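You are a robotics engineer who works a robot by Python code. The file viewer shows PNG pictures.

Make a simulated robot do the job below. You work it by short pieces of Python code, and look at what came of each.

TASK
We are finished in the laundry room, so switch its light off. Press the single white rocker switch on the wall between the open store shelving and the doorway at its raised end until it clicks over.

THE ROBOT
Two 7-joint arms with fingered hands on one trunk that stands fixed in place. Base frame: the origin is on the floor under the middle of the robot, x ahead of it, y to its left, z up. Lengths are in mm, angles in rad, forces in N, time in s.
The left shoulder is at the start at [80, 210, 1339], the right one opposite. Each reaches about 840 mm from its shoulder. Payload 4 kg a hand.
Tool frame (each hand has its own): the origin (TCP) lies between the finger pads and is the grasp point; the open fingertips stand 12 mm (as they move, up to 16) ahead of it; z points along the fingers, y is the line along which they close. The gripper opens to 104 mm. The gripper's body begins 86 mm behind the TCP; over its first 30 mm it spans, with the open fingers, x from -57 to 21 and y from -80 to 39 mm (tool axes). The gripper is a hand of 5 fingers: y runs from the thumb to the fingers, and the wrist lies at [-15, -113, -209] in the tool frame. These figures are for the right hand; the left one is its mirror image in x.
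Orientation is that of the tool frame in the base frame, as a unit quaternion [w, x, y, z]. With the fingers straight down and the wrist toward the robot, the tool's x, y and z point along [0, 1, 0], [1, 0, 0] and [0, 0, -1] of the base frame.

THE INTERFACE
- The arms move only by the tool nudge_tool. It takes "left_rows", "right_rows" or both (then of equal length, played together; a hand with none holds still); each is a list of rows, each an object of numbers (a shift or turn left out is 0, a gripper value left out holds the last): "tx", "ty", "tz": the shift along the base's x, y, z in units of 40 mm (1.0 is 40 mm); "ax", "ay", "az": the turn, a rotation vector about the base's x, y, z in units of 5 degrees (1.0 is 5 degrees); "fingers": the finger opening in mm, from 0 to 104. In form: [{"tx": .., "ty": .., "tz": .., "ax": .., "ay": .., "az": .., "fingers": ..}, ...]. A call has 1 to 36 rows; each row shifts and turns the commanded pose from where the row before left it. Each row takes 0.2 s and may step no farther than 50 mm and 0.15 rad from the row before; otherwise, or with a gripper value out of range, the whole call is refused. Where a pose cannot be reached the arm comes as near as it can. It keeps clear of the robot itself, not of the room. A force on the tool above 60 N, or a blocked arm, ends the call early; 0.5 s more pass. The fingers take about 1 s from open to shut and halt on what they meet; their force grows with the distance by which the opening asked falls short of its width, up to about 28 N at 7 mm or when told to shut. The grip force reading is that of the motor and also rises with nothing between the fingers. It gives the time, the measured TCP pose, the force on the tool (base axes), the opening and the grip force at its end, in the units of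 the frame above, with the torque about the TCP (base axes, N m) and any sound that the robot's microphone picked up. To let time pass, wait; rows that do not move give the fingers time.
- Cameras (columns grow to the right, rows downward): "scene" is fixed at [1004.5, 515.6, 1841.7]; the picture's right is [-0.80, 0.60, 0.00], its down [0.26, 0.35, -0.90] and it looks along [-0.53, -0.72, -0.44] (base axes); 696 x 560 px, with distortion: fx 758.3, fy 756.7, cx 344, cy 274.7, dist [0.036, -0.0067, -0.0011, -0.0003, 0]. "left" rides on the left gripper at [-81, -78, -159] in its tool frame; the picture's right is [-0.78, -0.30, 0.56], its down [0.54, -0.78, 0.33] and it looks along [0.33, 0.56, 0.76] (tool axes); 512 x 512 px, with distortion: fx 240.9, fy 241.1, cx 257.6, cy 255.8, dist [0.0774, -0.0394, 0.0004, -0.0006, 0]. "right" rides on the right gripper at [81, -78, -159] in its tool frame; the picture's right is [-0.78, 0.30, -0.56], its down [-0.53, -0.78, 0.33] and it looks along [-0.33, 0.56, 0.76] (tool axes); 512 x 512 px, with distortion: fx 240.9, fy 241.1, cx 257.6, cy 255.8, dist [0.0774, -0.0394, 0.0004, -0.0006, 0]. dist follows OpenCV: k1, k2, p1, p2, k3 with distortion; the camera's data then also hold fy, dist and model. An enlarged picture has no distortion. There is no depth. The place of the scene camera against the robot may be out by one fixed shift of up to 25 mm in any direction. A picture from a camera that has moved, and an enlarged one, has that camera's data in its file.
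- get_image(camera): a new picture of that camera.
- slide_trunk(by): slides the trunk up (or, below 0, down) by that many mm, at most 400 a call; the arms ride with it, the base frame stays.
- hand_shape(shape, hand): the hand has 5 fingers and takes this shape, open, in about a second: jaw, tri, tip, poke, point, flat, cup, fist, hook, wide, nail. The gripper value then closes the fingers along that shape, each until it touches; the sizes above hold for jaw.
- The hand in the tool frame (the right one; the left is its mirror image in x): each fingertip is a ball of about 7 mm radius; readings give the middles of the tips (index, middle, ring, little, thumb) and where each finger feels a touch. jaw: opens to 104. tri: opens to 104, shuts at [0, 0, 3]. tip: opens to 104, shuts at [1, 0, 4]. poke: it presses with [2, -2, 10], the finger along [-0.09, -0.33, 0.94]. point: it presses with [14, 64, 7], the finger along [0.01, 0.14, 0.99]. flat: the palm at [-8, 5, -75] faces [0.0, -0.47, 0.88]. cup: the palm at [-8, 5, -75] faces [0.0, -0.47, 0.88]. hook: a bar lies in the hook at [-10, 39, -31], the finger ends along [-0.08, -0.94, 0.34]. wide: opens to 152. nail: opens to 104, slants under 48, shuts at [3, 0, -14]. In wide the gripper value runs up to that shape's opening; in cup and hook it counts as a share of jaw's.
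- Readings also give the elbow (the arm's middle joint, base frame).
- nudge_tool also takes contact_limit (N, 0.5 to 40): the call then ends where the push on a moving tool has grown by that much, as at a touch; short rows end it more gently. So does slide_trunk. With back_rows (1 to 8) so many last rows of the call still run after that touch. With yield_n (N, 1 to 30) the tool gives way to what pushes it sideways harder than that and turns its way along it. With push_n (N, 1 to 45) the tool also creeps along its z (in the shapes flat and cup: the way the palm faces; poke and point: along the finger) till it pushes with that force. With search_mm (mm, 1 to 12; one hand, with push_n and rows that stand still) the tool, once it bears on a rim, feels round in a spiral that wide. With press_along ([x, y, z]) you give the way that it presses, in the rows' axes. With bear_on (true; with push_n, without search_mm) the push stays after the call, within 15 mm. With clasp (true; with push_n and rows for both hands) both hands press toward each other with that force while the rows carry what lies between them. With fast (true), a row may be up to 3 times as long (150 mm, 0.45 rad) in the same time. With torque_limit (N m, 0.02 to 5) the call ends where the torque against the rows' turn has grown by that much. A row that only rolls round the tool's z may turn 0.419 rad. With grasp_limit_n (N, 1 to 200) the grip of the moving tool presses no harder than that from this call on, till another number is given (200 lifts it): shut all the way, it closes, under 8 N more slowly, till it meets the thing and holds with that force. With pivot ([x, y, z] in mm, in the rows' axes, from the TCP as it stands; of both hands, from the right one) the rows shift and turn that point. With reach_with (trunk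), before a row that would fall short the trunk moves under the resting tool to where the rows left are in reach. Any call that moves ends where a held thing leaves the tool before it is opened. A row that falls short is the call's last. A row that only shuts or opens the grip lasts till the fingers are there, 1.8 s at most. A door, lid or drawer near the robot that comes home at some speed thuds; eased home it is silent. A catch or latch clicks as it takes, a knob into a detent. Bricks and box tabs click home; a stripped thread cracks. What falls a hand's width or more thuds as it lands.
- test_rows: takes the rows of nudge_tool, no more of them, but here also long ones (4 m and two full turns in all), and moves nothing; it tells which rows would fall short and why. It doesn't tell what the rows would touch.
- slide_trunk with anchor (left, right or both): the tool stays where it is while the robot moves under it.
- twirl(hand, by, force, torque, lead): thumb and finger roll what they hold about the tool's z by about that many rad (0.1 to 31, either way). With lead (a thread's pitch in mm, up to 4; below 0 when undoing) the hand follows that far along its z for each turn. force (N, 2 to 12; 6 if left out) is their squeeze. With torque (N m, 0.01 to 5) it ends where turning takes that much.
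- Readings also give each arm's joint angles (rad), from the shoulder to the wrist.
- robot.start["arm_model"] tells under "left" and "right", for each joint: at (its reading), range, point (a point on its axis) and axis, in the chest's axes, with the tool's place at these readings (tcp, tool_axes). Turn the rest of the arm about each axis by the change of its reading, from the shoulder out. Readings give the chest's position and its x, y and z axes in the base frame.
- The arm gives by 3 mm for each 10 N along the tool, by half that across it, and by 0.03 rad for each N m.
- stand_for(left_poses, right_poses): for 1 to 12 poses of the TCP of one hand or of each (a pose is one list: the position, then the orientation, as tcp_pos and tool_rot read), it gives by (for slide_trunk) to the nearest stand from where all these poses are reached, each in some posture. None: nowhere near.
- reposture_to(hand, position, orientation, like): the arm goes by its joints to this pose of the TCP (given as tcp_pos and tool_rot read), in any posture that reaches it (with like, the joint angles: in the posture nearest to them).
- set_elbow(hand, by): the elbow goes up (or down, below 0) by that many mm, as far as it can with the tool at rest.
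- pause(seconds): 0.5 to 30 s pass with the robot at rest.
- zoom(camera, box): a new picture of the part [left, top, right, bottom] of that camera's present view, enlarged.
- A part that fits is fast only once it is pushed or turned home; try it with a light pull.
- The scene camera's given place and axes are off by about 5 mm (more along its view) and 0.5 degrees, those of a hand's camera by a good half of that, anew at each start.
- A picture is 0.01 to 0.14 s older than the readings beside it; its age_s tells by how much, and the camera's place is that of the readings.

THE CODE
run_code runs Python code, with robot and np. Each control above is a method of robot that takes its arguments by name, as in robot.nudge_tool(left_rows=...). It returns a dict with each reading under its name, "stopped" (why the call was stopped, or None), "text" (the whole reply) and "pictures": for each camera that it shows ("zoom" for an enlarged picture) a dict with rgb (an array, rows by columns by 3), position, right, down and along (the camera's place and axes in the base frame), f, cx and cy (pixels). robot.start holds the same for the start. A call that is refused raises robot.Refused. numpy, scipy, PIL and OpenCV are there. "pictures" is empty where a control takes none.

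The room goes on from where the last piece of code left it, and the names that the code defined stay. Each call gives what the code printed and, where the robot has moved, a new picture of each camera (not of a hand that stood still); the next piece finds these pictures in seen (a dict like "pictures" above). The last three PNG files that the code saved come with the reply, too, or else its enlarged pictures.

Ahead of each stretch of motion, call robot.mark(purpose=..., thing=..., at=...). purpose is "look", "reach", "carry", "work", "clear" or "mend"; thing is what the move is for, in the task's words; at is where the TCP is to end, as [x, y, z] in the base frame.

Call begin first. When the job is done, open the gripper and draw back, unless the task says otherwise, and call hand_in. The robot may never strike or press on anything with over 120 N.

Request:
begin()

```text
The code runs in /workdir/runs/start0.
t: 0.0
left_tcp_pos: [463.3, -9.4, 1398.2]
left_tool_rot: [0.0, 0.707, 0.707, 0.0]
left_contact_force: [-0.3, 0.9, 0.7]
left_torque: [-0.02, 0.04, 0.0]
left_gripper_width: 103.7
left_gripper_force: 0.0
left_shape: jaw
left_fingertips: [[-6.1, 58.3, 3.2], [11.3, 58.6, 4.5], [28.0, 60.7, 0.0], [43.6, 57.2, -19.2], [0.0, -59.1, 2.3]]
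left_joint angles: [0.117, 1.979, -0.991, 1.415, 1.227, -2.016, 1.164]
left_elbow: [355.0, 259.0, 1447.8]
right_tcp_pos: [639.2, -211.7, 1302.5]
right_tool_rot: [0.0, 0.707, 0.707, -0.001]
right_contact_force: [-0.2, 0.3, 0.2]
right_torque: [0.01, -0.04, -0.03]
right_gripper_width: 103.5
right_gripper_force: 0.1
right_shape: jaw
right_fingertips: [[6.0, 58.8, 3.5], [-10.5, 58.6, 4.2], [-27.7, 58.8, -0.1], [-42.4, 57.1, -19.4], [0.1, -59.0, 1.0]]
right_joint angles: [0.002, 1.354, 0.054, 1.187, -0.037, -1.892, -0.054]
right_elbow: [367.9, -207.0, 1255.8]
trunk travel left (down, up): [-714.0, 126.0]
chest position: [3.9, -1.1, 1338.0]
chest axes: [[1.0, 0.0, -0.0033], [0.0, 1.0, 0.0003], [0.0033, -0.0003, 1.0]]
at 0 s; pictures: scene, right, left
```

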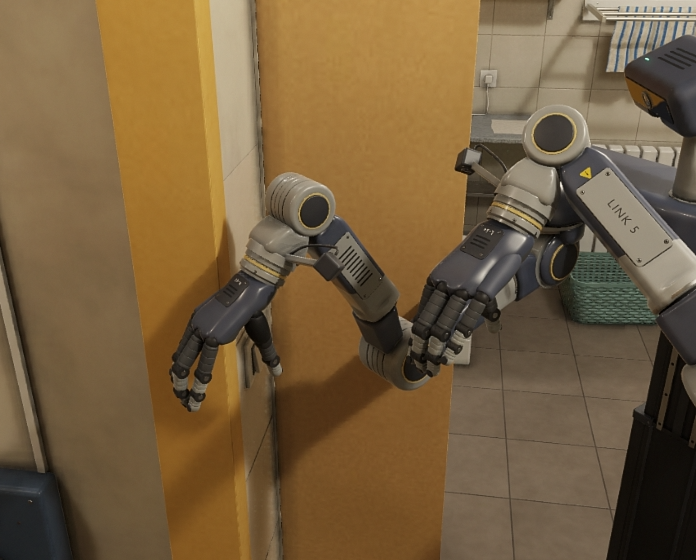

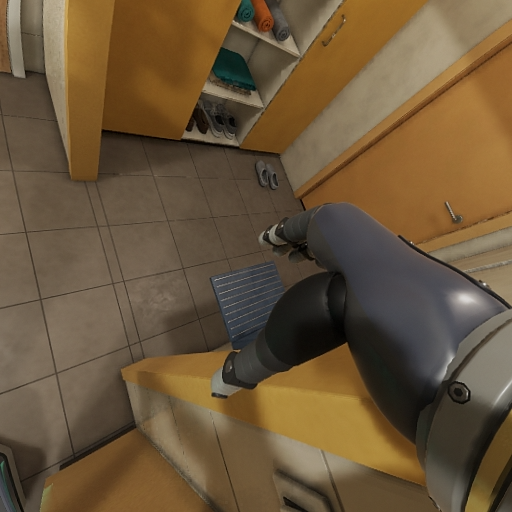

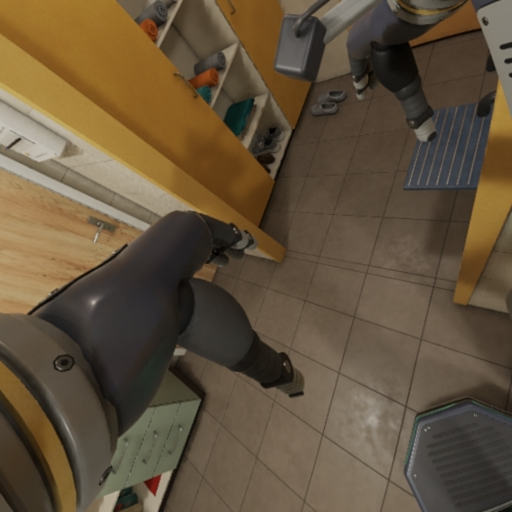

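```python
from PIL import Image
import json
print(robot.start.keys())
for k,v in robot.start['pictures'].items():
    print(k,{a:(np.round(b,3).tolist() if a!='rgb' and not isinstance(b,str) else (b if a!='rgb' else None)) for a,b in v.items()})
print(robot.start['arm_model'])
z1=robot.zoom(camera='left',box=[0,70,130,200])
z2=robot.zoom(camera='right',box=[240,420,380,512])
z3=robot.zoom(camera='scene',box=[200,280,340,420])
```

```text
dict_keys(['stopped', 'text', 't', 'left_tcp_pos', 'left_tool_rot', 'left_contact_force', 'left_torque', 'left_gripper_width', 'left_gripper_force', 'left_shape', 'left_fingertips', 'left_joint angles', 'left_elbow', 'right_tcp_pos', 'right_tool_rot', 'right_contact_force', 'right_torque', 'right_gripper_width', 'right_gripper_force', 'right_shape', 'right_fingertips', 'right_joint angles', 'right_elbow', 'trunk travel left (down, up)', 'chest position', 'chest axes', 'pictures', 'arm_model'])
scene {'position': [1004.5, 515.6, 1841.7], 'right': [-0.804, 0.595, 0.0], 'down': [0.262, 0.353, -0.898], 'along': [-0.535, -0.722, -0.439], 'f': 758.3, 'cx': 344.0, 'cy': 274.7, 'fy': 756.7, 'dist': [0.036, -0.007, -0.001, -0.0, 0.0], 'model': 'radial', 'age_s': 0.101, 'rgb': None}
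right {'position': [562.0, -129.9, 1461.9], 'right': [0.296, -0.776, 0.557], 'down': [-0.777, -0.535, -0.332], 'along': [0.556, -0.335, -0.761], 'f': 240.9, 'cx': 257.6, 'cy': 255.8, 'fy': 241.1, 'dist': [0.077, -0.039, 0.0, -0.001, 0.0], 'model': 'radial', 'age_s': 0.123, 'rgb': None}
left {'position': [385.3, -89.8, 1558.2], 'right': [-0.297, -0.775, -0.558], 'down': [-0.776, 0.536, -0.331], 'along': [0.556, 0.335, -0.761], 'f': 240.9, 'cx': 257.6, 'cy': 255.8, 'fy': 241.1, 'dist': [0.077, -0.039, 0.0, -0.001, 0.0], 'model': 'radial', 'age_s': 0.107, 'rgb': None}
{'left': {'at': [0.11624, 1.97938, -0.99082, 1.41459, 1.22679, -2.01655, 1.16466], 'range': [[-1.8675, 1.8675], [-1.15192, 2.16421], [-2.56563, 2.56563], [0.03491, 2.56563], [-2.86234, 2.86234], [-2.00713, 2.00713], [-3.00197, 3.00197]], 'point': [[75.3, 210.5, 70.3], [75.6, 210.4, 0.3], [157.5, 220.0, 36.3], [351.0, 259.5, 110.3], [334.8, 175.2, 157.6], [339.3, 6.1, 271.6], [381.8, 6.1, 216.0]], 'axis': [[-0.0033, 0.0003, 1.0], [0.116, -0.9933, 0.0007], [-0.9102, -0.1065, -0.4003], [0.3962, -0.506, -0.7662], [-0.0221, 0.829, -0.5589], [-0.7305, -0.3951, -0.5571], [-0.6063, -0.0002, 0.7952]], 'slides': [False, False, False, False, False, False, False], 'tcp': [454.0, -8.9, 63.1], 'tool_axes': [[-0.0001, 1.0, 0.0002], [1.0, 0.0001, 0.0057], [0.0057, 0.0002, -1.0]]}, 'right': {'at': [0.00122, 1.3542, 0.05463, 1.18717, -0.03665, -1.89264, -0.05411], 'range': [[-1.8675, 1.8675], [-1.15192, 2.16421], [-2.56563, 2.56563], [0.03491, 2.56563], [-2.86234, 2.86234], [-2.00713, 2.00713], [-3.00197, 3.00197]], 'point': [[75.3, -209.5, 70.4], [75.6, -209.6, 0.4], [163.5, -209.7, -18.6], [364.5, -208.8, -82.6], [401.9, -214.1, 7.9], [516.5, -224.5, 176.4], [558.9, -224.5, 120.7]], 'axis': [[0.0033, -0.0003, -1.0], [-0.0012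, -1.0, 0.0003], [0.9774, -0.0012, -0.2116], [-0.0127, -0.9985, -0.053], [0.5617, -0.051, 0.8257], [-0.043, -0.9985, -0.0324], [0.6061, -0.0003, -0.7954]], 'slides': [False, False, False, False, False, False, False], 'tcp': [631.1, -209.6, -32.2], 'tool_axes': [[0.0, 1.0, -0.0003], [1.0, 0.0, 0.0054], [0.0054, -0.0003, -1.0]]}}
at 0 s; pictures: 002_zoom.png, 003_zoom.png, 004_zoom.png
```

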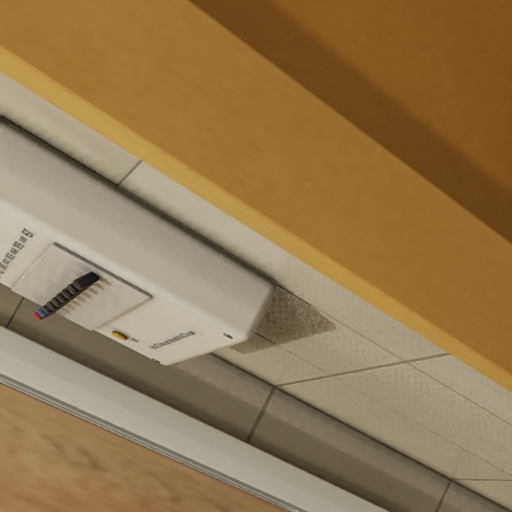

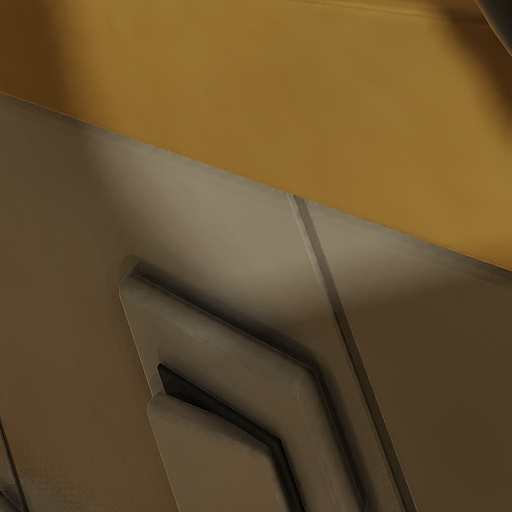

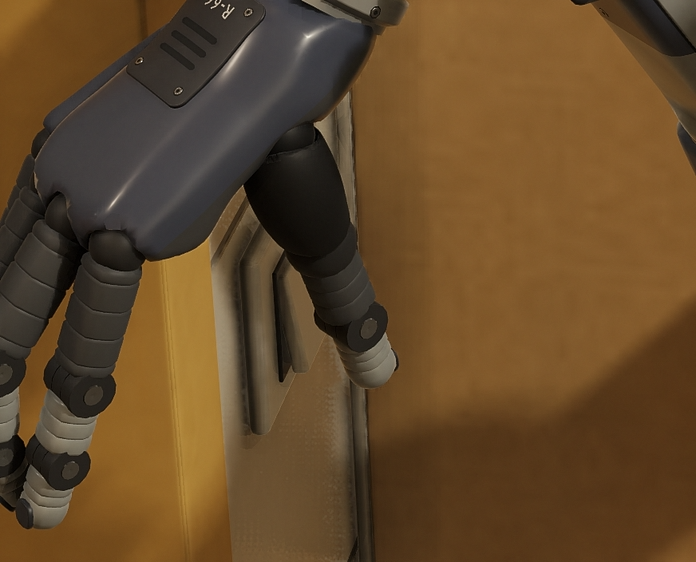

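```python
import cv2
def ray(p,u,v):
    K=np.array([[p['f'],0,p['cx']],[0,p.get('fy',p['f']),p['cy']],[0,0,1]])
    d=np.array(p.get('dist',[0]*5) if p.get('dist') is not None else [0]*5,float)
    x,y=cv2.undistortPoints(np.array([[[u,v]]],float),K,d)[0,0]
    r=x*np.array(p['right'])+y*np.array(p['down'])+np.array(p['along'])
    return np.array(p['position'],float), r/np.linalg.norm(r)
def proj(p,X):
    K=np.array([[p['f'],0,p['cx']],[0,p.get('fy',p['f']),p['cy']],[0,0,1]])
    d=np.array(p.get('dist',[0]*5) if p.get('dist') is not None else [0]*5,float)
    R=np.array([p['right'],p['down'],p['along']])
    Xc=(np.atleast_2d(X)-np.array(p['position']))@R.T
    return cv2.projectPoints(Xc.reshape(-1,1,3).astype(float),np.zeros(3),np.zeros(3),K,d)[0].reshape(-1,2)
def tri(*rs):
    A=np.zeros((3,3));b=np.zeros(3)
    for o,d in rs:
        M=np.eye(3)-np.outer(d,d);A+=M;b+=M@o
    X=np.linalg.solve(A,b)
    return X,[round(float(np.linalg.norm(np.cross(X-o,d))),1) for o,d in rs]
def onz(r,z):
    o,d=r; return o+d*(z-o[2])/d[2]
S=robot.start['pictures']
Z1=z1['pictures']['zoom'];Z2=z2['pictures']['zoom'];Z3=z3['pictures']['zoom']
for Z in (Z2,Z3): print({a:b for a,b in Z.items() if a!='rgb'})
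print(tri(ray(Z2,122,290),ray(Z3,255,435)))
print(tri(ray(Z2,160,366),ray(Z3,281,382)))
for n,uv in dict(frame1=(122,370),frame2=(143,358),wall=(135,428),sh=(50,483),lf1=(72,181),lf2=(97,181)).items():
    print(n,onz(ray(S['right'],*uv),0).round())
for n,uv in dict(frame1=(455,303),frame2=(467,305),wall=(511,310),lf=(283,262),lf2=(287,251)).items():
    print(n,onz(ray(S['left'],*uv),0).round())
for k in S:
    Image.fromarray(S[k]['rgb']).resize((S[k]['rgb'].shape[1]*2,S[k]['rgb'].shape[0]*2),Image.LANCZOS).save(f's_{k}.png')
```

```text
{'position': array([ 562. , -129.9, 1461.9]), 'right': array([ 0.2958, -0.7758,  0.5573]), 'down': array([-0.777 , -0.5349, -0.3321]), 'along': array([ 0.5557, -0.3347, -0.761 ]), 'f': 909.9, 'cx': 64.2, 'cy': -510.7, 'age_s': 0.123}
{'position': array([1004.5,  515.6, 1841.7]), 'right': array([-0.8035,  0.5953,  0.    ]), 'down': array([ 0.2616,  0.3531, -0.8983]), 'along': array([-0.5347, -0.7218, -0.4394]), 'f': 3039.7, 'cx': 644.0, 'cy': -21.3, 'age_s': 0.101}
(array([ 526.39352119, -395.95759   , 1141.68771103]), [2.6, 2.6])
(array([ 512.61914836, -399.3333363 , 1160.98472547]), [4.2, 4.2])
frame1 [ 607. -318.    0.]
frame2 [ 685. -377.    0.]
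wall [ 418. -503.    0.]
sh [ 176. -297.    0.]
lf1 [1335.  418.    0.]
lf2 [1419.  340.    0.]
frame1 [ 599. -309.    0.]
frame2 [ 570. -343.    0.]
wall [ 482. -463.    0.]
lf [1335.  413.    0.]
lf2 [1400.  346.    0.]
at 0 s; pictures: s_scene.png, s_right.png, s_left.png
```

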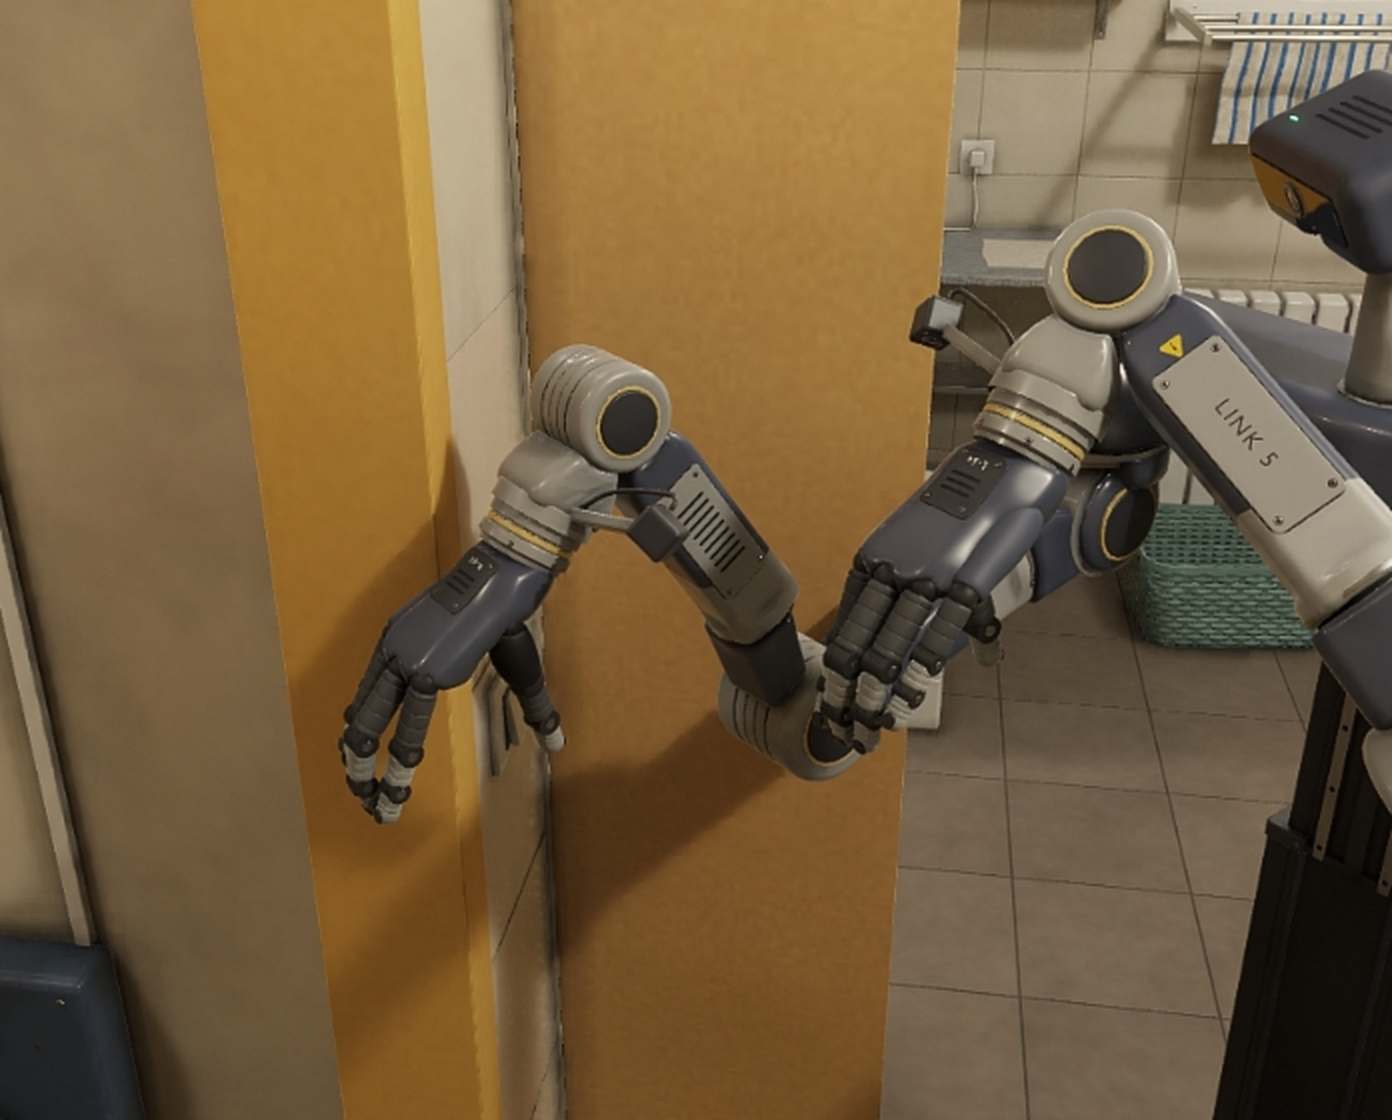

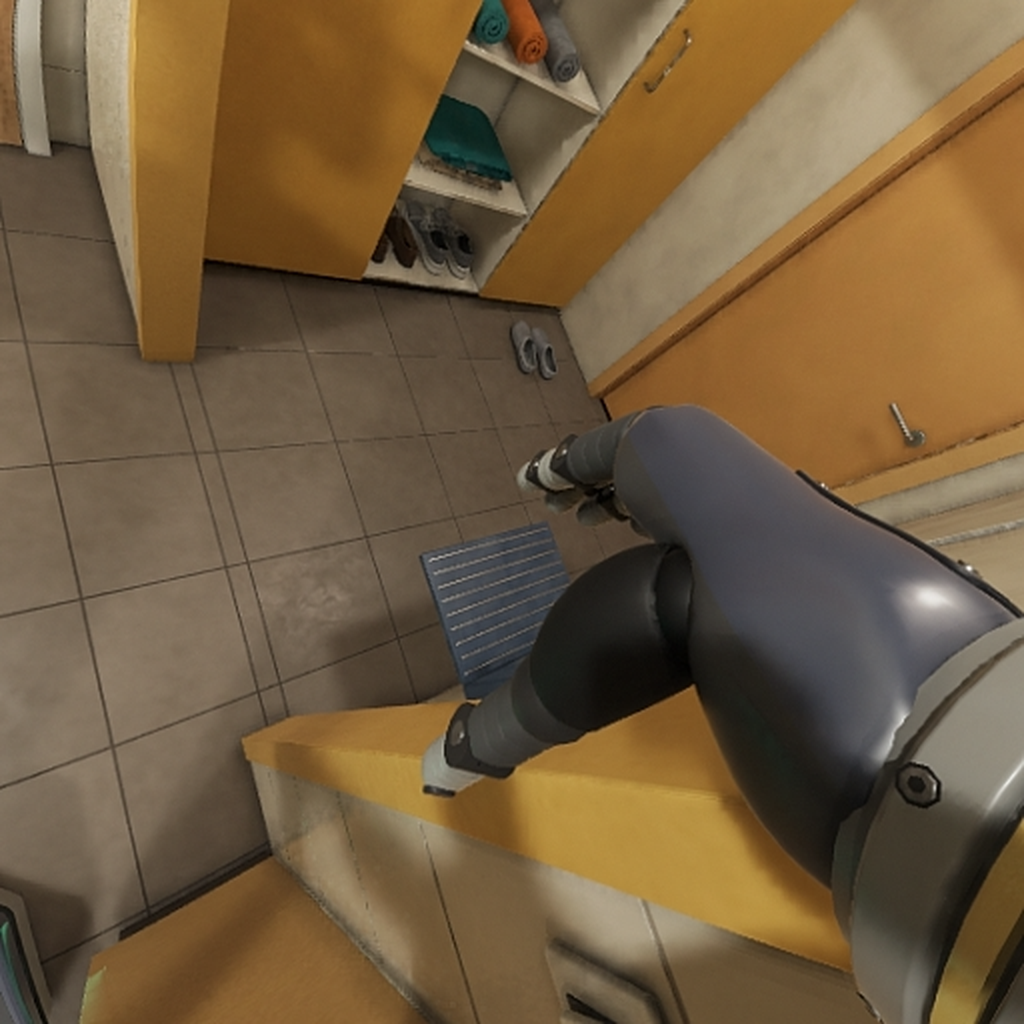

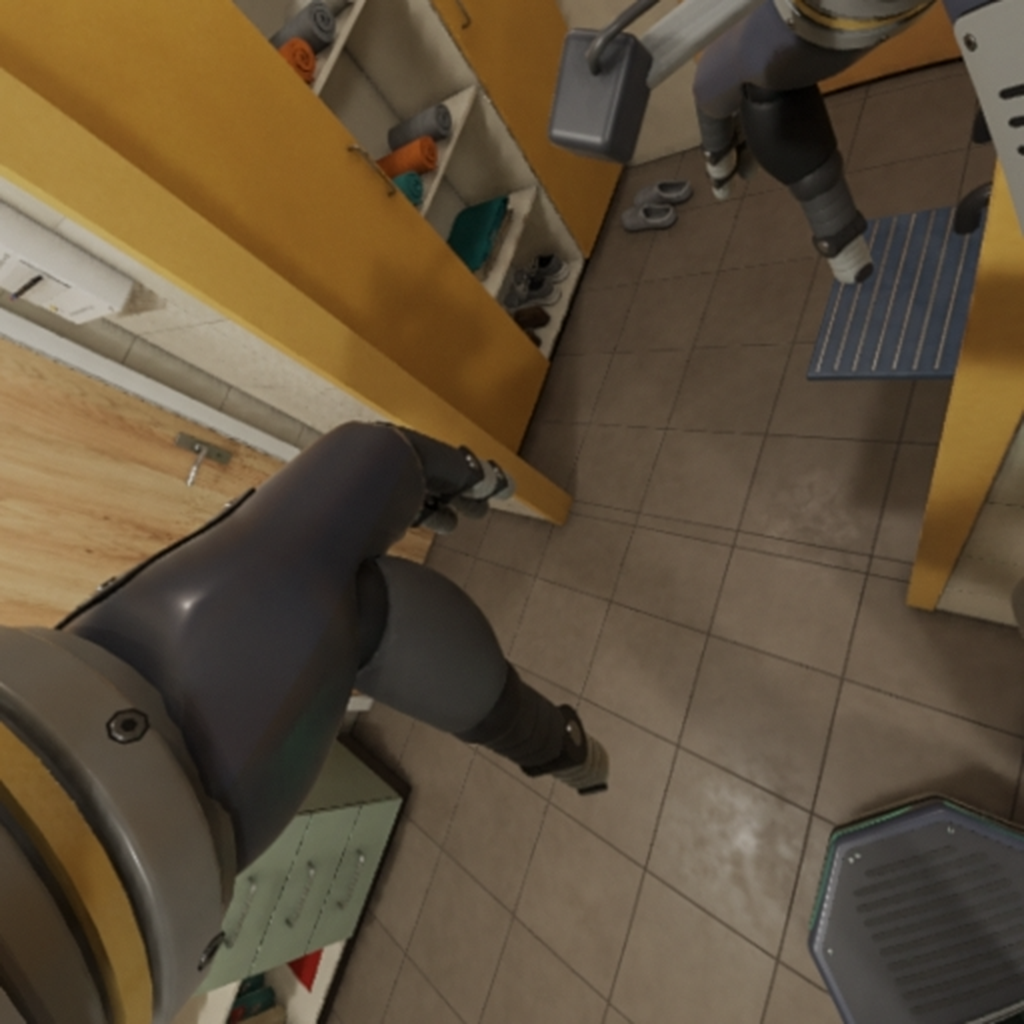

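```python
za=robot.zoom(camera='right',box=[0,400,170,512])['pictures']['zoom']
zb=robot.zoom(camera='scene',box=[225,315,305,395])['pictures']['zoom']
zc=robot.zoom(camera='right',box=[262,437,347,512])['pictures']['zoom']
def up(p,name,g=1.0,s=2):
    a=(255*(p['rgb']/255.)**g).astype(np.uint8)
    Image.fromarray(a).resize((a.shape[1]*s,a.shape[0]*s),Image.LANCZOS).save(name)
up(za,'za.png',0.7);up(zb,'zb.png',0.7);up(zc,'zc.png',0.6)
print(za['rgb'].shape,zb['rgb'].shape,zc['rgb'].shape)
t=robot.test_rows(right_rows=[dict(tx=-2,tz=-1,ay=-6)])
print(t)
```

```text
(512, 512, 3) (562, 696, 3) (512, 512, 3)
{'stopped': None, 'text': 'every row is in reach\nright fingertips at the last pose, as now bent (base frame): [[610.0, -204.0, 1289.0], [611.0, -221.0, 1289.0], [609.0, -238.0, 1292.0], [598.0, -253.0, 1308.0], [508.0, -210.0, 1232.0]]', 'every row is in reach': '', 'right fingertips at the last pose, as now bent (base frame)': [[610.0, -204.0, 1289.0], [611.0, -221.0, 1289.0], [609.0, -238.0, 1292.0], [598.0, -253.0, 1308.0], [508.0, -210.0, 1232.0]], 'pictures': {}}
at 0 s; pictures: scene, za.png, zb.png, zc.png
```

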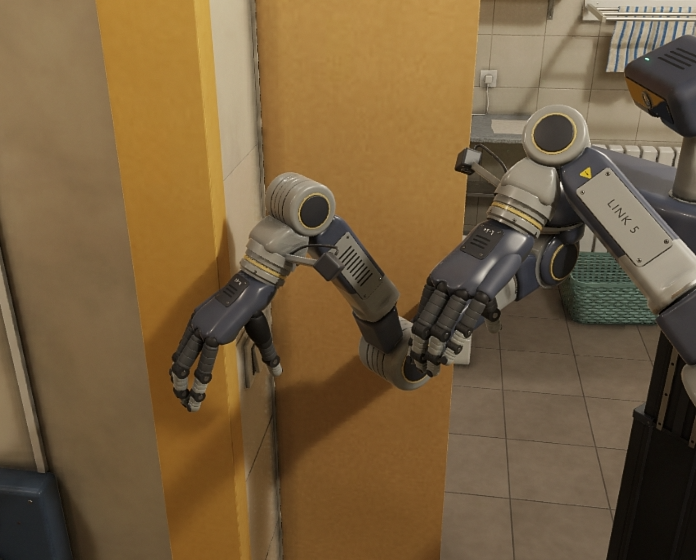

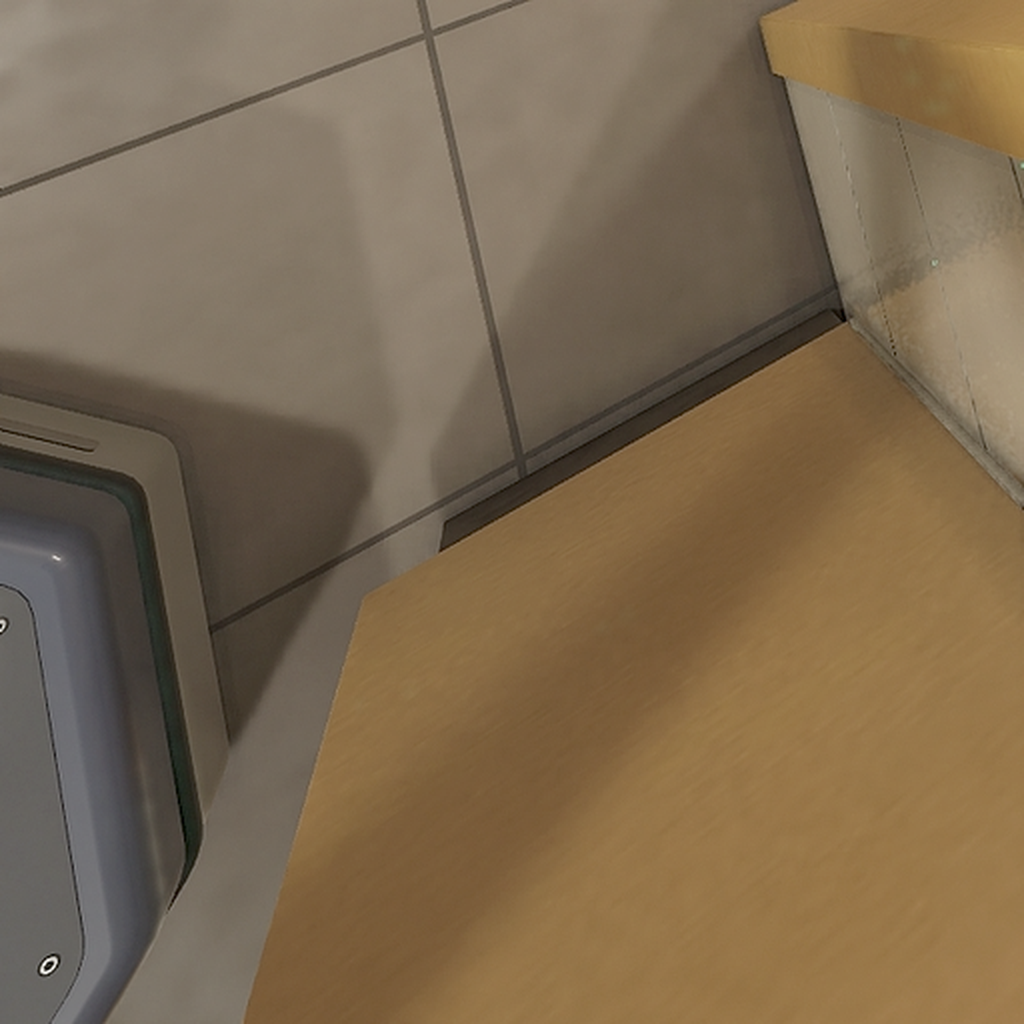

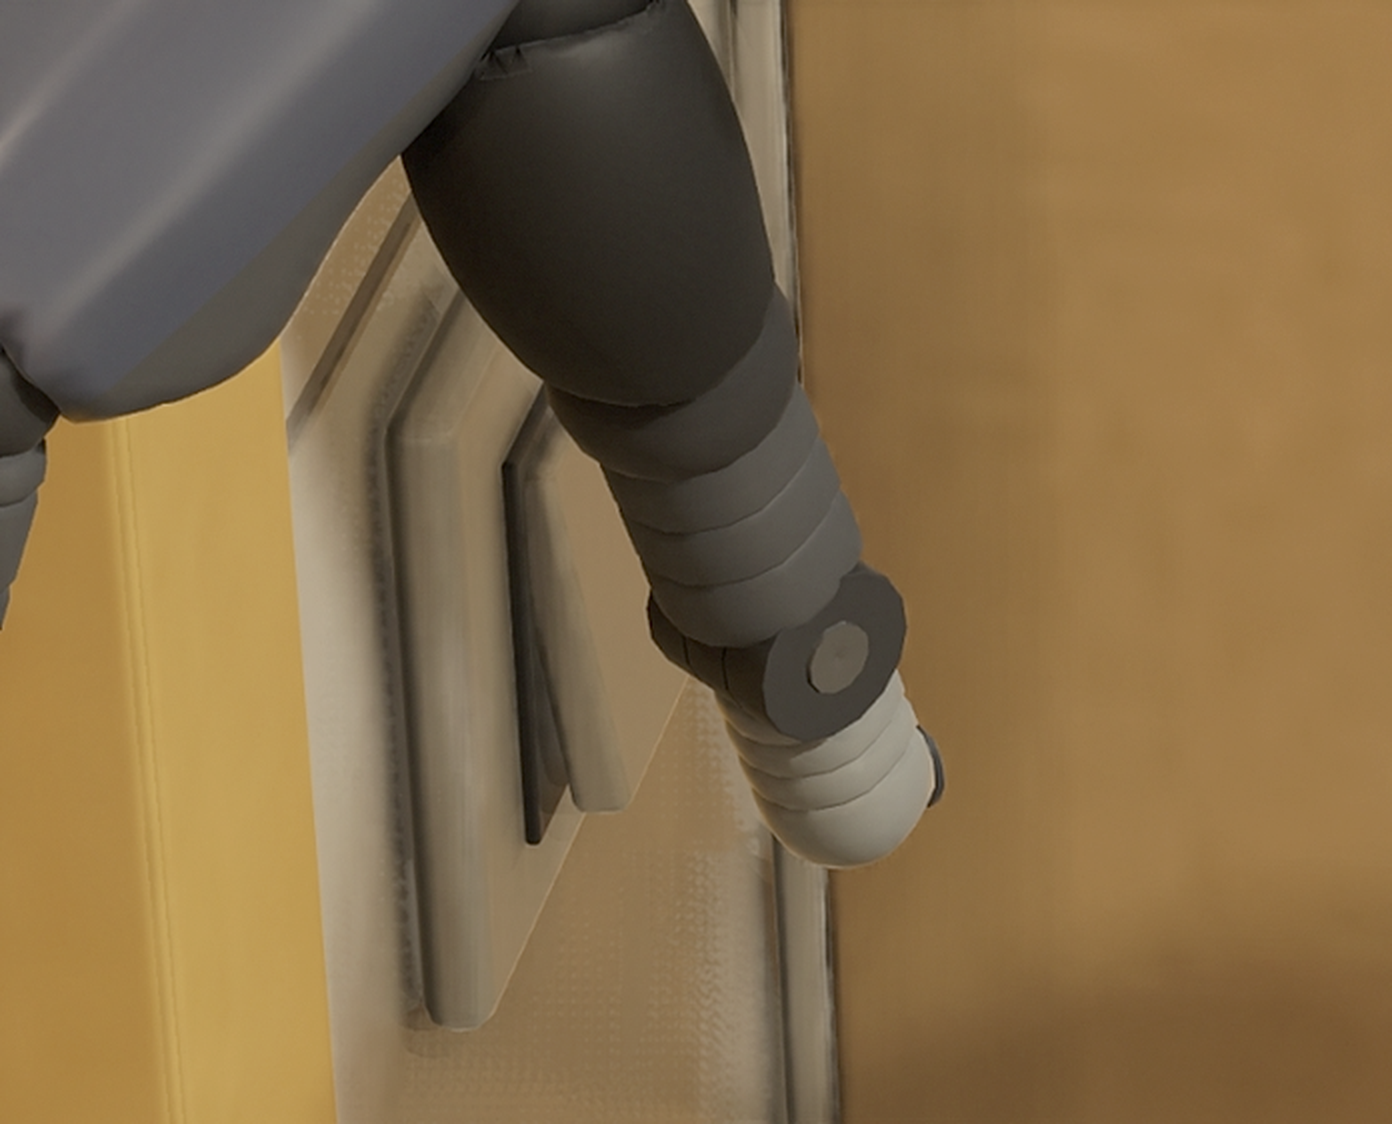

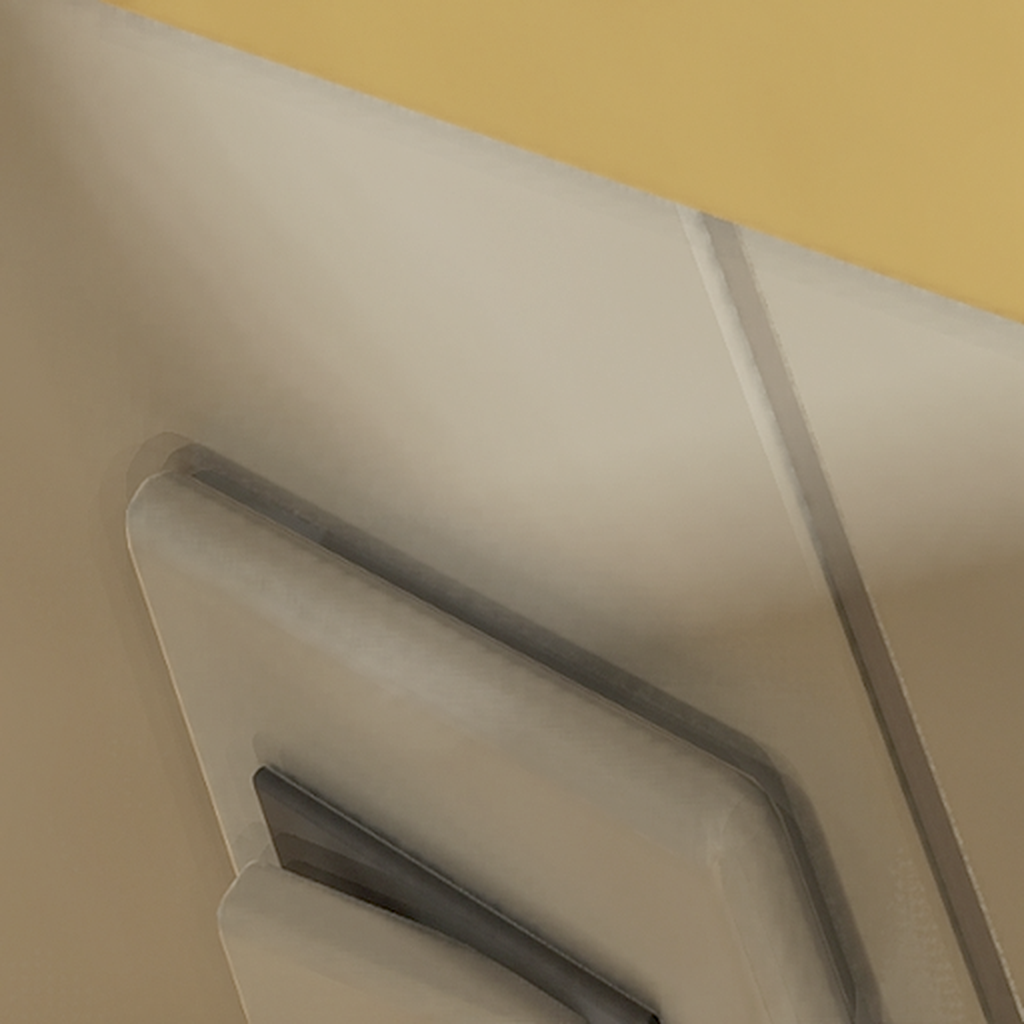

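```python
from scipy.spatial.transform import Rotation as Ro
def Rq(q): return Ro.from_quat([q[1],q[2],q[3],q[0]]).as_matrix()
def r2(p,u,v,s=2): return ray(p,(u+.5)/s-.5,(v+.5)/s-.5)
st=robot.start
Rr=Rq(st['right_tool_rot']);Pr=np.array(st['right_tcp_pos'])
tips=Pr+np.array(st['right_fingertips'])@Rr.T
print(tips.round(1))
print('thumb in zb',proj(zb,tips[4])*2,'index in Z3',proj(Z3,tips[0]))
print('tips in right',proj(S['right'],tips)*2)
U=np.array([.703,.711,0]);N=np.array([-.711,.703,0])
def w(X): return np.array([X@U,X@N,X[2]]).round(1)
for n,a,b in [('well bot',(533,843),(260,768)),('well top',(505,465),(657,1018)),('plate bot',(482,1025),(130,515)),('plate top',(452,440),(712,850)),('rocker bot',(622,805),(222,912))]:
    X,e=tri(r2(zb,*a),r2(zc,*b));print(n,X.round(1),w(X),e)
for n,uv in dict(fr=(761,18),fr2=(773,73),wallfl=(790,100),wallfl2=(838,308),pl1=(830,309),pl2=(445,521)).items():
    X=onz(r2(za,*uv),0);print(n,X.round(),w(X))
# vertical edges: bearing lines from two cameras
def vert(r1,r2_):
    A=np.array([r1[1][:2],-r2_[1][:2]]).T;t=np.linalg.solve(A,r2_[0][:2]-r1[0][:2]);X=r1[0]+t[0]*r1[1];return X
for a in [(960,0),(882,1119)]:
  for b in [(363,598),(245,1023)]:
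    X=vert(r2(S['scene'],*a),r2(za,*b));print('shelf front',X.round(),w(X))
for a in [(513,0),(565,1119)]:
  for b in [(848,322),(1023,508)]:
    X=vert(r2(S['scene'],*a),r2(za,*b));print('shelf back',X.round(),w(X))
for a in [(418,0),(500,1119)]:
    X=vert(r2(S['scene'],*a),r2(S['right'],850,972));print('frame edge',X.round(),w(X))
for a in [(385,0),(472,1119)]:
    X=vert(r2(S['scene'],*a),r2(S['right'],730,795));print('frame corner',X.round(),w(X))
```

```text
[[ 698.  -205.7 1298.9]
 [ 697.8 -222.2 1298.2]
 [ 698.  -239.4 1302.6]
 [ 696.3 -254.1 1321.9]
 [ 580.2 -211.6 1301.6]]
thumb in zb [[813.99535924 695.82226146]] index in Z3 [[ 40.96575963 481.6187023 ]]
tips in right [[532.76635979 488.04010964]
 [558.13275584 507.87557897]
 [590.38621892 523.64017781]
 [641.31196786 530.20821994]
 [451.73102442 766.93107871]]
well bot [ 513.4 -397.9 1162.2] [  78.  -644.7 1162.2] [4.0, 4.0]
well top [ 513.8 -397.4 1214.2] [  78.6 -644.7 1214.2] [4.3, 4.3]
plate bot [ 527.  -387.7 1148.3] [  94.9 -647.2 1148.3] [4.1, 4.1]
plate top [ 527.3 -384.3 1229.2] [  97.5 -645.1 1229.2] [4.6, 4.6]
rocker bot [ 503.2 -394.4 1164.9] [  73.3 -635.1 1164.9] [3.7, 3.7]
fr [ 608. -311.    0.] [ 206.4 -651.5    0. ]
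fr2 [ 573. -345.    0.] [ 157.1 -649.8    0. ]
wallfl [ 558. -370.    0.] [ 129.  -657.2    0. ]
wallfl2 [ 428. -496.    0.] [ -51.7 -652.5    0. ]
pl1 [ 425. -490.    0.] [ -49.1 -646.6    0. ]
pl2 [ 236. -297.    0.] [ -45.7 -376.5    0. ]
shelf front [ 181. -277. 1719.] [ -69.5 -323.6 1718.9]
shelf front [ 185. -273. 1719.] [ -64.1 -323.7 1719.4]
shelf front [ 168. -282.  638.] [ -82.1 -317.9  637.7]
shelf front [ 172. -278.  644.] [ -76.5 -318.1  643.6]
shelf back [ 448. -436. 1722.] [   5.  -625.  1722.4]
shelf back [ 441. -447. 1721.] [  -7.9 -628.3 1721. ]
shelf back [ 444. -446.  672.] [  -4.7 -629.4  672. ]
shelf back [ 437. -458.  657.] [ -18.2 -632.8  657.4]
frame edge [ 568. -341. 1738.] [ 157.1 -643.3 1738.3]
frame edge [ 568. -342.  838.] [ 155.8 -644.6  838. ]
frame corner [ 606. -307. 1744.] [ 207.8 -646.1 1743.7]
frame corner [ 607. -314.  887.] [ 203.8 -652.6  887.1]
at 0 s; pictures: none, as the robot has not moved
```

```python
sh=-3*np.array(zb['right'])-8.5*np.array(zb['down'])
def corr(p):
    q=dict(p);q['position']=np.array(p['position'])+sh;return q
zbc=corr(zb)
for n,a,b in [('well bot',(533,843),(260,768)),('well top',(505,465),(657,1018)),('plate bot',(482,1025),(130,515)),('plate top',(452,440),(712,850)),('rocker bot',(622,805),(222,912))]:
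    X,e=tri(r2(zbc,*a),r2(zc,*b));print(n,X.round(1),w(X),e)
def W(u,n,z): return u*U+n*N+np.array([0,0,z])
AM=st['arm_model']
CH=np.array(st['chest position']);CA=np.array(st['chest axes']).T
def fk(q,side='right',dz=0):
    m=AM[side];R=np.eye(3);t=np.zeros(3);pts=[];axs=[]
    for i in range(7):
        p=np.array(m['point'][i]);a=np.array(m['axis'][i]);a=a/np.linalg.norm(a)
        pts.append(R@p+t);axs.append(R@a)
        Ri=Ro.from_rotvec(a*(q[i]-m['at'][i])).as_matrix()
        t=R@(p-Ri@p)+t;R=R@Ri
    P=R@np.array(m['tcp'])+t;Rt=R@np.array(m['tool_axes']).T
    o=CH+np.array([0,0,dz])
    return CA@P+o,CA@Rt,np.array(pts)@CA.T+o,np.array(axs)@CA.T
q0=np.array(st['right_joint angles'])
P,R,pts,axs=fk(q0);print(P,R.round(3),pts.round(),[w(p) for p in pts],sep='\n')
print([w(p) for p in fk(np.array(st['left_joint angles']),'left')[2]], w(np.array(st['left_tcp_pos'])))
```

```text
well bot [ 517.  -390.4 1175.2] [  85.9 -642.  1175.2] [0.3, 0.3]
well top [ 516.9 -391.3 1224.8] [  85.1 -642.6 1224.8] [0.2, 0.2]
plate bot [ 530.1 -381.  1161. ] [ 101.8 -644.7 1161. ] [0.4, 0.4]
plate top [ 529.7 -379.5 1238.7] [ 102.5 -643.4 1238.7] [0.4, 0.4]
rocker bot [ 507.5 -386.  1178.8] [  82.3 -632.2 1178.8] [0.1, 0.1]
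[ 635.03071596 -211.14580876 1303.56613283]
[[ 0.001  1.     0.002]
 [ 1.    -0.001 -0.001]
 [-0.001  0.002 -1.   ]]
[[  79. -211. 1408.]
 [  80. -211. 1338.]
 [ 167. -211. 1319.]
 [ 368. -210. 1254.]
 [ 406. -215. 1344.]
 [ 521. -226. 1513.]
 [ 563. -226. 1457.]]
[array([ -93.9, -204.5, 1408.1]), array([ -93.9, -204.6, 1338.1]), array([ -32.3, -267.2, 1318.8]), array([ 109.4, -409.4, 1254.1]), array([ 132.1, -440. , 1344.4]), array([ 205.7, -529.2, 1512.5]), array([ 235.4, -559.3, 1456.7])]
[array([ 204.7,   90.7, 1408.1]), array([ 204.7,   90.6, 1338.1]), array([ 269.2,   39.1, 1373.8]), array([ 433.6,  -70.8, 1447.1]), array([ 362.4, -118.7, 1494.4]), array([ 245.6, -241.2, 1608.3]), array([ 275.4, -271.3, 1552.6])] [ 319.  -336.  1398.2]
at 0 s; pictures: none, as the robot has not moved
```

```python
from scipy.optimize import minimize
for h in (60,80,100):
    print(h,[w(onz(r2(za,*uv),h)) for uv in [(848,322),(363,598)]])
sc=corr(S['scene'])
for a in [(960,0),(882,1119)]:
  for b in [(363,598),(245,1023)]:
    X=vert(r2(sc,*a),r2(za,*b));print('shelf front',X.round(),w(X))
OFF=Pr-fk(q0)[0]
def FK(q,dz=0):
    P,R,pts,axs=fk(q,'right',dz);return P+OFF,R,pts+OFF*0,axs
def d_quad(X,u0,n0):
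    a=X@U-u0;b=X@N-n0
    return np.where((a<0)&(b<0),np.maximum(a,b),np.hypot(np.maximum(a,0),np.maximum(b,0)))
def seg(a,b,k=9): return a+np.linspace(0,1,k)[:,None]*(b-a)
HB=np.array([[x,y,z] for x in(-58,24) for y,z in[(-55,-129),(-55,-20),(41,-15),(10,-100)]])
def clear(q,dz=0):
    P,R,pts,axs=FK(q,dz)
    up_=seg(pts[1],pts[3],13);fo=seg(pts[3],pts[5],13);ha=seg(pts[5],P+R@np.array([-15,-30,-90]),6)
    hb=P+HB@R.T;cam=(P+R@np.array([81,-78,-159]))[None]
    def sh_(X): return d_quad(X,-50,-320).min()
    def wl(X): return d_quad(X,208,-645).min()
    def body(X): return (np.hypot(np.maximum(np.abs(X[:,0])-60,0),np.maximum(np.abs(X[:,1])-60,0))-30).min()
    return dict(up=sh_(up_)-50,el=sh_(pts[3][None])-62,fo=sh_(fo)-48,ha=sh_(ha)-50,hb=sh_(hb),cam=min(sh_(cam),wl(cam))-30,wall=wl(hb),hw=wl(ha)-50,body=body(np.vstack([fo,up_[8:]]))-55)
print({k:round(float(v)) for k,v in clear(q0).items()})
TGT=W(61,-636,1184)
shapes=dict(poke=(np.array([2,-2,10.]),np.array([-.09,-.33,.94])),point=(np.array([14,64,7.]),np.array([.01,.14,.99])))
lim=np.array(AM['right']['range'])
def solve(shape,maxang,cl,dz=0,init=None):
    tp,fd=shapes[shape];fd=fd/np.linalg.norm(fd)
    cons=[dict(type='eq',fun=lambda q:((lambda P,R,*_:P+R@tp-TGT)(*FK(q,dz)))/100),
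          dict(type='ineq',fun=lambda q:(FK(q,dz)[1]@fd)@(-N)-np.cos(np.radians(maxang))),
          dict(type='ineq',fun=lambda q:(lambda c:np.array([c['up']-cl*.7,c['el']-cl,c['fo']-cl,c['ha']-cl,c['hb']-35,c['cam']-40,c['wall']-12,c['body']-25])/100)(clear(q,dz)))]
    r=minimize(lambda q:((q-q0)**2).sum(),init if init is not None else np.array([-.2,.4,0,1.8,-1,-1.2,1.]),constraints=cons,bounds=[(a+.2,b-.2) for a,b in lim],method='SLSQP',options=dict(maxiter=200))
    return r
for shape in shapes:
  for dz in (0,-150):
    for ang in (20,32):
      best=None
      for init in ([-.2,.4,0,1.8,-1,-1.2,1.],[-.2,.4,0,1.8,1,-1.2,-1.]):
        r=solve(shape,ang,50,dz,np.array(init))
        if r.success and (best is None or r.fun<best.fun): best=r
      if best is None: print(shape,dz,ang,'none');continue
      q=best.x;P,R,pts,_=FK(q,dz)
      print(shape,dz,ang,round(best.fun,2),q.round(2),'f',(w(R@shapes[shape][1]*100)),'y',w(R[:,1]*100),'el',pts[3].round(),'wr',pts[5].round(),{k:round(float(v)) for k,v in clear(q,dz).items()})
```

```text
60 [array([ -51.3, -650.3,   60. ]), array([ -49.6, -332.5,   60. ])]
80 [array([ -46.2, -648. ,   80. ]), array([ -44.6, -334.8,   80. ])]
100 [array([ -41.2, -645.8,  100. ]), array([ -39.6, -337. ,  100. ])]
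shelf front [ 190. -274. 1728.] [ -61.1 -327.4 1727.7]
shelf front [ 194. -270. 1728.] [ -55.8 -327.5 1728.3]
shelf front [ 177. -279.  658.] [ -73.6 -321.7  657.7]
shelf front [ 181. -275.  663.] [ -68.1 -321.9  663.4]
{'up': 1, 'el': 97, 'fo': 111, 'ha': 206, 'hb': 269, 'cam': 151, 'wall': 42, 'hw': 29, 'body': 175}
poke 0 20 7.86 [-0.29  0.65  0.45  1.91 -0.76 -1.74 -2.52] f [-29.5 -94.   17.2] y [ 27.2   9.  -95.8] el [ 238. -154. 1089.] wr [ 393. -233. 1334.] {'up': 35, 'el': 53, 'fo': 67, 'ha': 99, 'hb': 86, 'cam': 40, 'wall': 12, 'hw': 44, 'body': 84}
poke 0 32 7.39 [-0.29  0.64  0.46  1.93 -0.72 -1.72 -2.42] f [-35.5 -92.   16.6] y [ 37.2   4.8 -92.7] el [ 235. -156. 1087.] wr [ 387. -236. 1334.] {'up': 35, 'el': 51, 'fo': 65, 'ha': 98, 'hb': 82, 'cam': 40, 'wall': 12, 'hw': 44, 'body': 83}
poke -150 20 none
poke -150 32 6.76 [-0.31  0.98  0.3   1.76 -1.49 -1.75  1.94] f [ 38.5 -84.8 -36.5] y [-97.5   4.1 -22. ] el [ 304. -132. 1004.] wr [ 417. -187. 1277.] {'up': 35, 'el': 108, 'fo': 122, 'ha': 87, 'hb': 63, 'cam': 102, 'wall': 26, 'hw': 57, 'body': 111}
point 0 20 14.01 [-0.83  1.07  2.37  1.62  1.83 -1.18 -1.98] f [ 33.1 -94.    8.4] y [-56.5 -27.9  77.6] el [ 251.   -2. 1206.] wr [ 316. -242. 1036.] {'up': 65, 'el': 203, 'fo': 52, 'ha': 50, 'hb': 46, 'cam': 142, 'wall': 14, 'hw': 65, 'body': 49}
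point 0 32 5.89 [-0.46  0.46  0.54  2.14 -0.88 -1.38 -1.72] f [-51.3 -84.8 -13.1] y [ 68.3 -49.6 -53.7] el [ 181. -149. 1062.] wr [ 330. -213. 1315.] {'up': 51, 'el': 50, 'fo': 50, 'ha': 68, 'hb': 42, 'cam': 59, 'wall': 12, 'hw': 72, 'body': 55}
point -150 20 6.24 [-0.55  0.35  0.47  2.11 -1.39 -1.11  1.15] f [  0.2 -94.  -34.2] y [-50.1 -42.4  75.4] el [ 147. -158.  900.] wr [ 333. -176. 1136.] {'up': 59, 'el': 50, 'fo': 50, 'ha': 77, 'hb': 59, 'cam': 175, 'wall': 37, 'hw': 90, 'body': 46}
point -150 32 3.98 [-0.47  0.46  0.47  2.27 -1.06 -1.2   0.26] f [-11.5 -84.8 -51.7] y [ -6.8 -62.8  77.5] el [ 181. -149.  912.] wr [ 297. -199. 1185.] {'up': 51, 'el': 50, 'fo': 50, 'ha': 50, 'hb': 44, 'cam': 176, 'wall': 39, 'hw': 96, 'body': 55}
at 0 s; pictures: none, as the robot has not moved
```

```python
import time
rng=np.random.default_rng(0)
def pathclear(qa,qb,dz=0,k=13):
    cs=[clear(qa+s*(qb-qa),dz) for s in np.linspace(0,1,k)[1:]]
    return {key:round(float(min(c[key] for c in cs))) for key in cs[0]}
t0=time.time()
for shape,dz,ang in [('poke',0,33),('point',0,25),('point',0,33),('poke',-200,33)]:
    sols=[]
    for i in range(9):
        init=np.array([-.5,.3,.3,1.9,-1.2,-1.,.5])+rng.normal(size=7)*np.array([.2,.3,.4,.2,.5,.4,.9])
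        r=solve(shape,ang,45,dz,init)
        if r.success and not any(np.abs(r.x-s.x).max()<.1 for s in sols): sols.append(r)
    for r in sorted(sols,key=lambda r:r.fun)[:3]:
        q=r.x;P,R,pts,_=FK(q,dz)
        print(shape,dz,ang,round(r.fun,2),q.round(2),'f',(w(R@shapes[shape][1]*100)),'y',w(R[:,1]*100),'el',pts[3].round(),'wr',pts[5].round(),'\n    ',pathclear(q0,q,dz))
    print(time.time()-t0)
```

```text
poke 0 33 7.25 [-0.25  0.63  0.41  1.93 -0.7  -1.73 -2.4 ] f [-35.5 -92.   16.6] y [ 37.2   4.8 -92.7] el [ 235. -162. 1085.] wr [ 387. -236. 1334.] 
     {'up': 3, 'el': 45, 'fo': 59, 'ha': 98, 'hb': 82, 'cam': 40, 'wall': -10, 'hw': 11, 'body': 85}
poke 0 33 8.23 [-0.29  0.62  0.31  1.73 -1.28 -1.81  2.33] f [ 34.8 -83.9 -41.9] y [-95.7  12.8 -26.2] el [ 229. -160. 1082.] wr [ 435. -192. 1300.] 
     {'up': 3, 'el': 45, 'fo': 59, 'ha': 92, 'hb': 63, 'cam': 25, 'wall': -28, 'hw': 8, 'body': 82}
3.2827024459838867
point 0 25 6.78 [-0.38  0.51  0.45  2.11 -0.85 -1.46 -2.07] f [-41.9 -90.6  -5.5] y [ 54.6 -36.1 -75.6] el [ 197. -154. 1067.] wr [ 340. -212. 1326.] 
     {'up': 4, 'el': 45, 'fo': 53, 'ha': 77, 'hb': 53, 'cam': 40, 'wall': -14, 'hw': 19, 'body': 64}
point 0 25 6.97 [-0.47  0.39  0.49  2.13 -0.92 -1.33 -1.97] f [-41.9 -90.6   5.3] y [ 52.1 -43.8 -73.2] el [ 163. -158. 1054.] wr [ 333. -200. 1299.] 
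     {'up': 5, 'el': 45, 'fo': 45, 'ha': 80, 'hb': 55, 'cam': 41, 'wall': -9, 'hw': 25, 'body': 53}
point 0 25 8.12 [-0.51  0.26  0.35  1.76 -1.49 -1.44  1.93] f [ -5.3 -90.6 -41.9] y [-80.9 -33.1  48.5] el [ 127. -176. 1043.] wr [ 389. -141. 1186.] 
     {'up': 5, 'el': 40, 'fo': 45, 'ha': 115, 'hb': 86, 'cam': 106, 'wall': -8, 'hw': 30, 'body': 49}
5.014397621154785
point 0 33 5.6 [-0.43  0.45  0.51  2.16 -0.85 -1.39 -1.64] f [-51.9 -83.9 -16.3] y [ 71.  -51.3 -48.3] el [ 179. -154. 1060.] wr [ 327. -215. 1315.] 
     {'up': 5, 'el': 45, 'fo': 45, 'ha': 64, 'hb': 40, 'cam': 61, 'wall': -16, 'hw': 21, 'body': 57}
point 0 33 6.87 [-0.52  0.26  0.35  1.83 -1.42 -1.46  1.62] f [ -9.6 -83.9 -53.6] y [-70.3 -44.3  55.7] el [ 128. -175. 1044.] wr [ 380. -146. 1206.] 
     {'up': 5, 'el': 41, 'fo': 45, 'ha': 107, 'hb': 76, 'cam': 117, 'wall': -1, 'hw': 31, 'body': 49}
point 0 33 13.3 [ 1.67 -0.14 -1.73  1.85 -1.7  -1.14  1.09] f [-39.4 -83.9 -37.6] y [ -2.6 -53.3  84.6] el [  63. -170. 1041.] wr [ 344. -166. 1148.] 
     {'up': -93, 'el': -105, 'fo': -98, 'ha': 6, 'hb': -26, 'cam': -18, 'wall': -132, 'hw': -89, 'body': 25}
7.590830326080322
poke -200 33 4.76 [-0.48  0.52  0.71  2.21 -0.77 -0.54 -0.03] f [-19.  -83.9 -51. ] y [ 10.7 -22.1  96.9] el [ 195. -136.  871.] wr [ 312. -245. 1126.] 
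     {'up': 5, 'el': 63, 'fo': 45, 'ha': 45, 'hb': 48, 'cam': 132, 'wall': -58, 'hw': -7, 'body': 55}
poke -200 33 5.94 [-0.27  0.63  0.24  1.99 -1.54 -1.13  1.3 ] f [ 15.1 -83.9 -52.3] y [-69.8 -16.7  69.7] el [ 234. -162.  885.] wr [ 373. -190. 1150.] 
     {'up': 3, 'el': 45, 'fo': 59, 'ha': 70, 'hb': 38, 'cam': 89, 'wall': -52, 'hw': -12, 'body': 85}
12.370106935501099
at 0 s; pictures: none, as the robot has not moved
```

```python
zd=robot.zoom(camera='scene',box=[500,200,696,560])['pictures']['zoom']
for uv in [(634,412),(650,422),(611,559),(661,335),(696,445)]:
    o,d=ray(sc,*uv)
    print(uv,[ (o+d*(x-o[0])/d[0]).round().tolist() for x in (100,60,20)])
```

```text
(634, 412) [[100.0, 18.0, 1163.0], [60.0, -3.0, 1133.0], [20.0, -25.0, 1102.0]]
(650, 422) [[100.0, 46.0, 1161.0], [60.0, 25.0, 1131.0], [20.0, 4.0, 1100.0]]
(611, 559) [[100.0, 29.0, 873.0], [60.0, 8.0, 830.0], [20.0, -13.0, 787.0]]
(661, 335) [[100.0, 35.0, 1304.0], [60.0, 14.0, 1280.0], [20.0, -7.0, 1256.0]]
(696, 445) [[100.0, 117.0, 1165.0], [60.0, 99.0, 1135.0], [20.0, 82.0, 1104.0]]
at 0 s; pictures: 010_zoom.png
```

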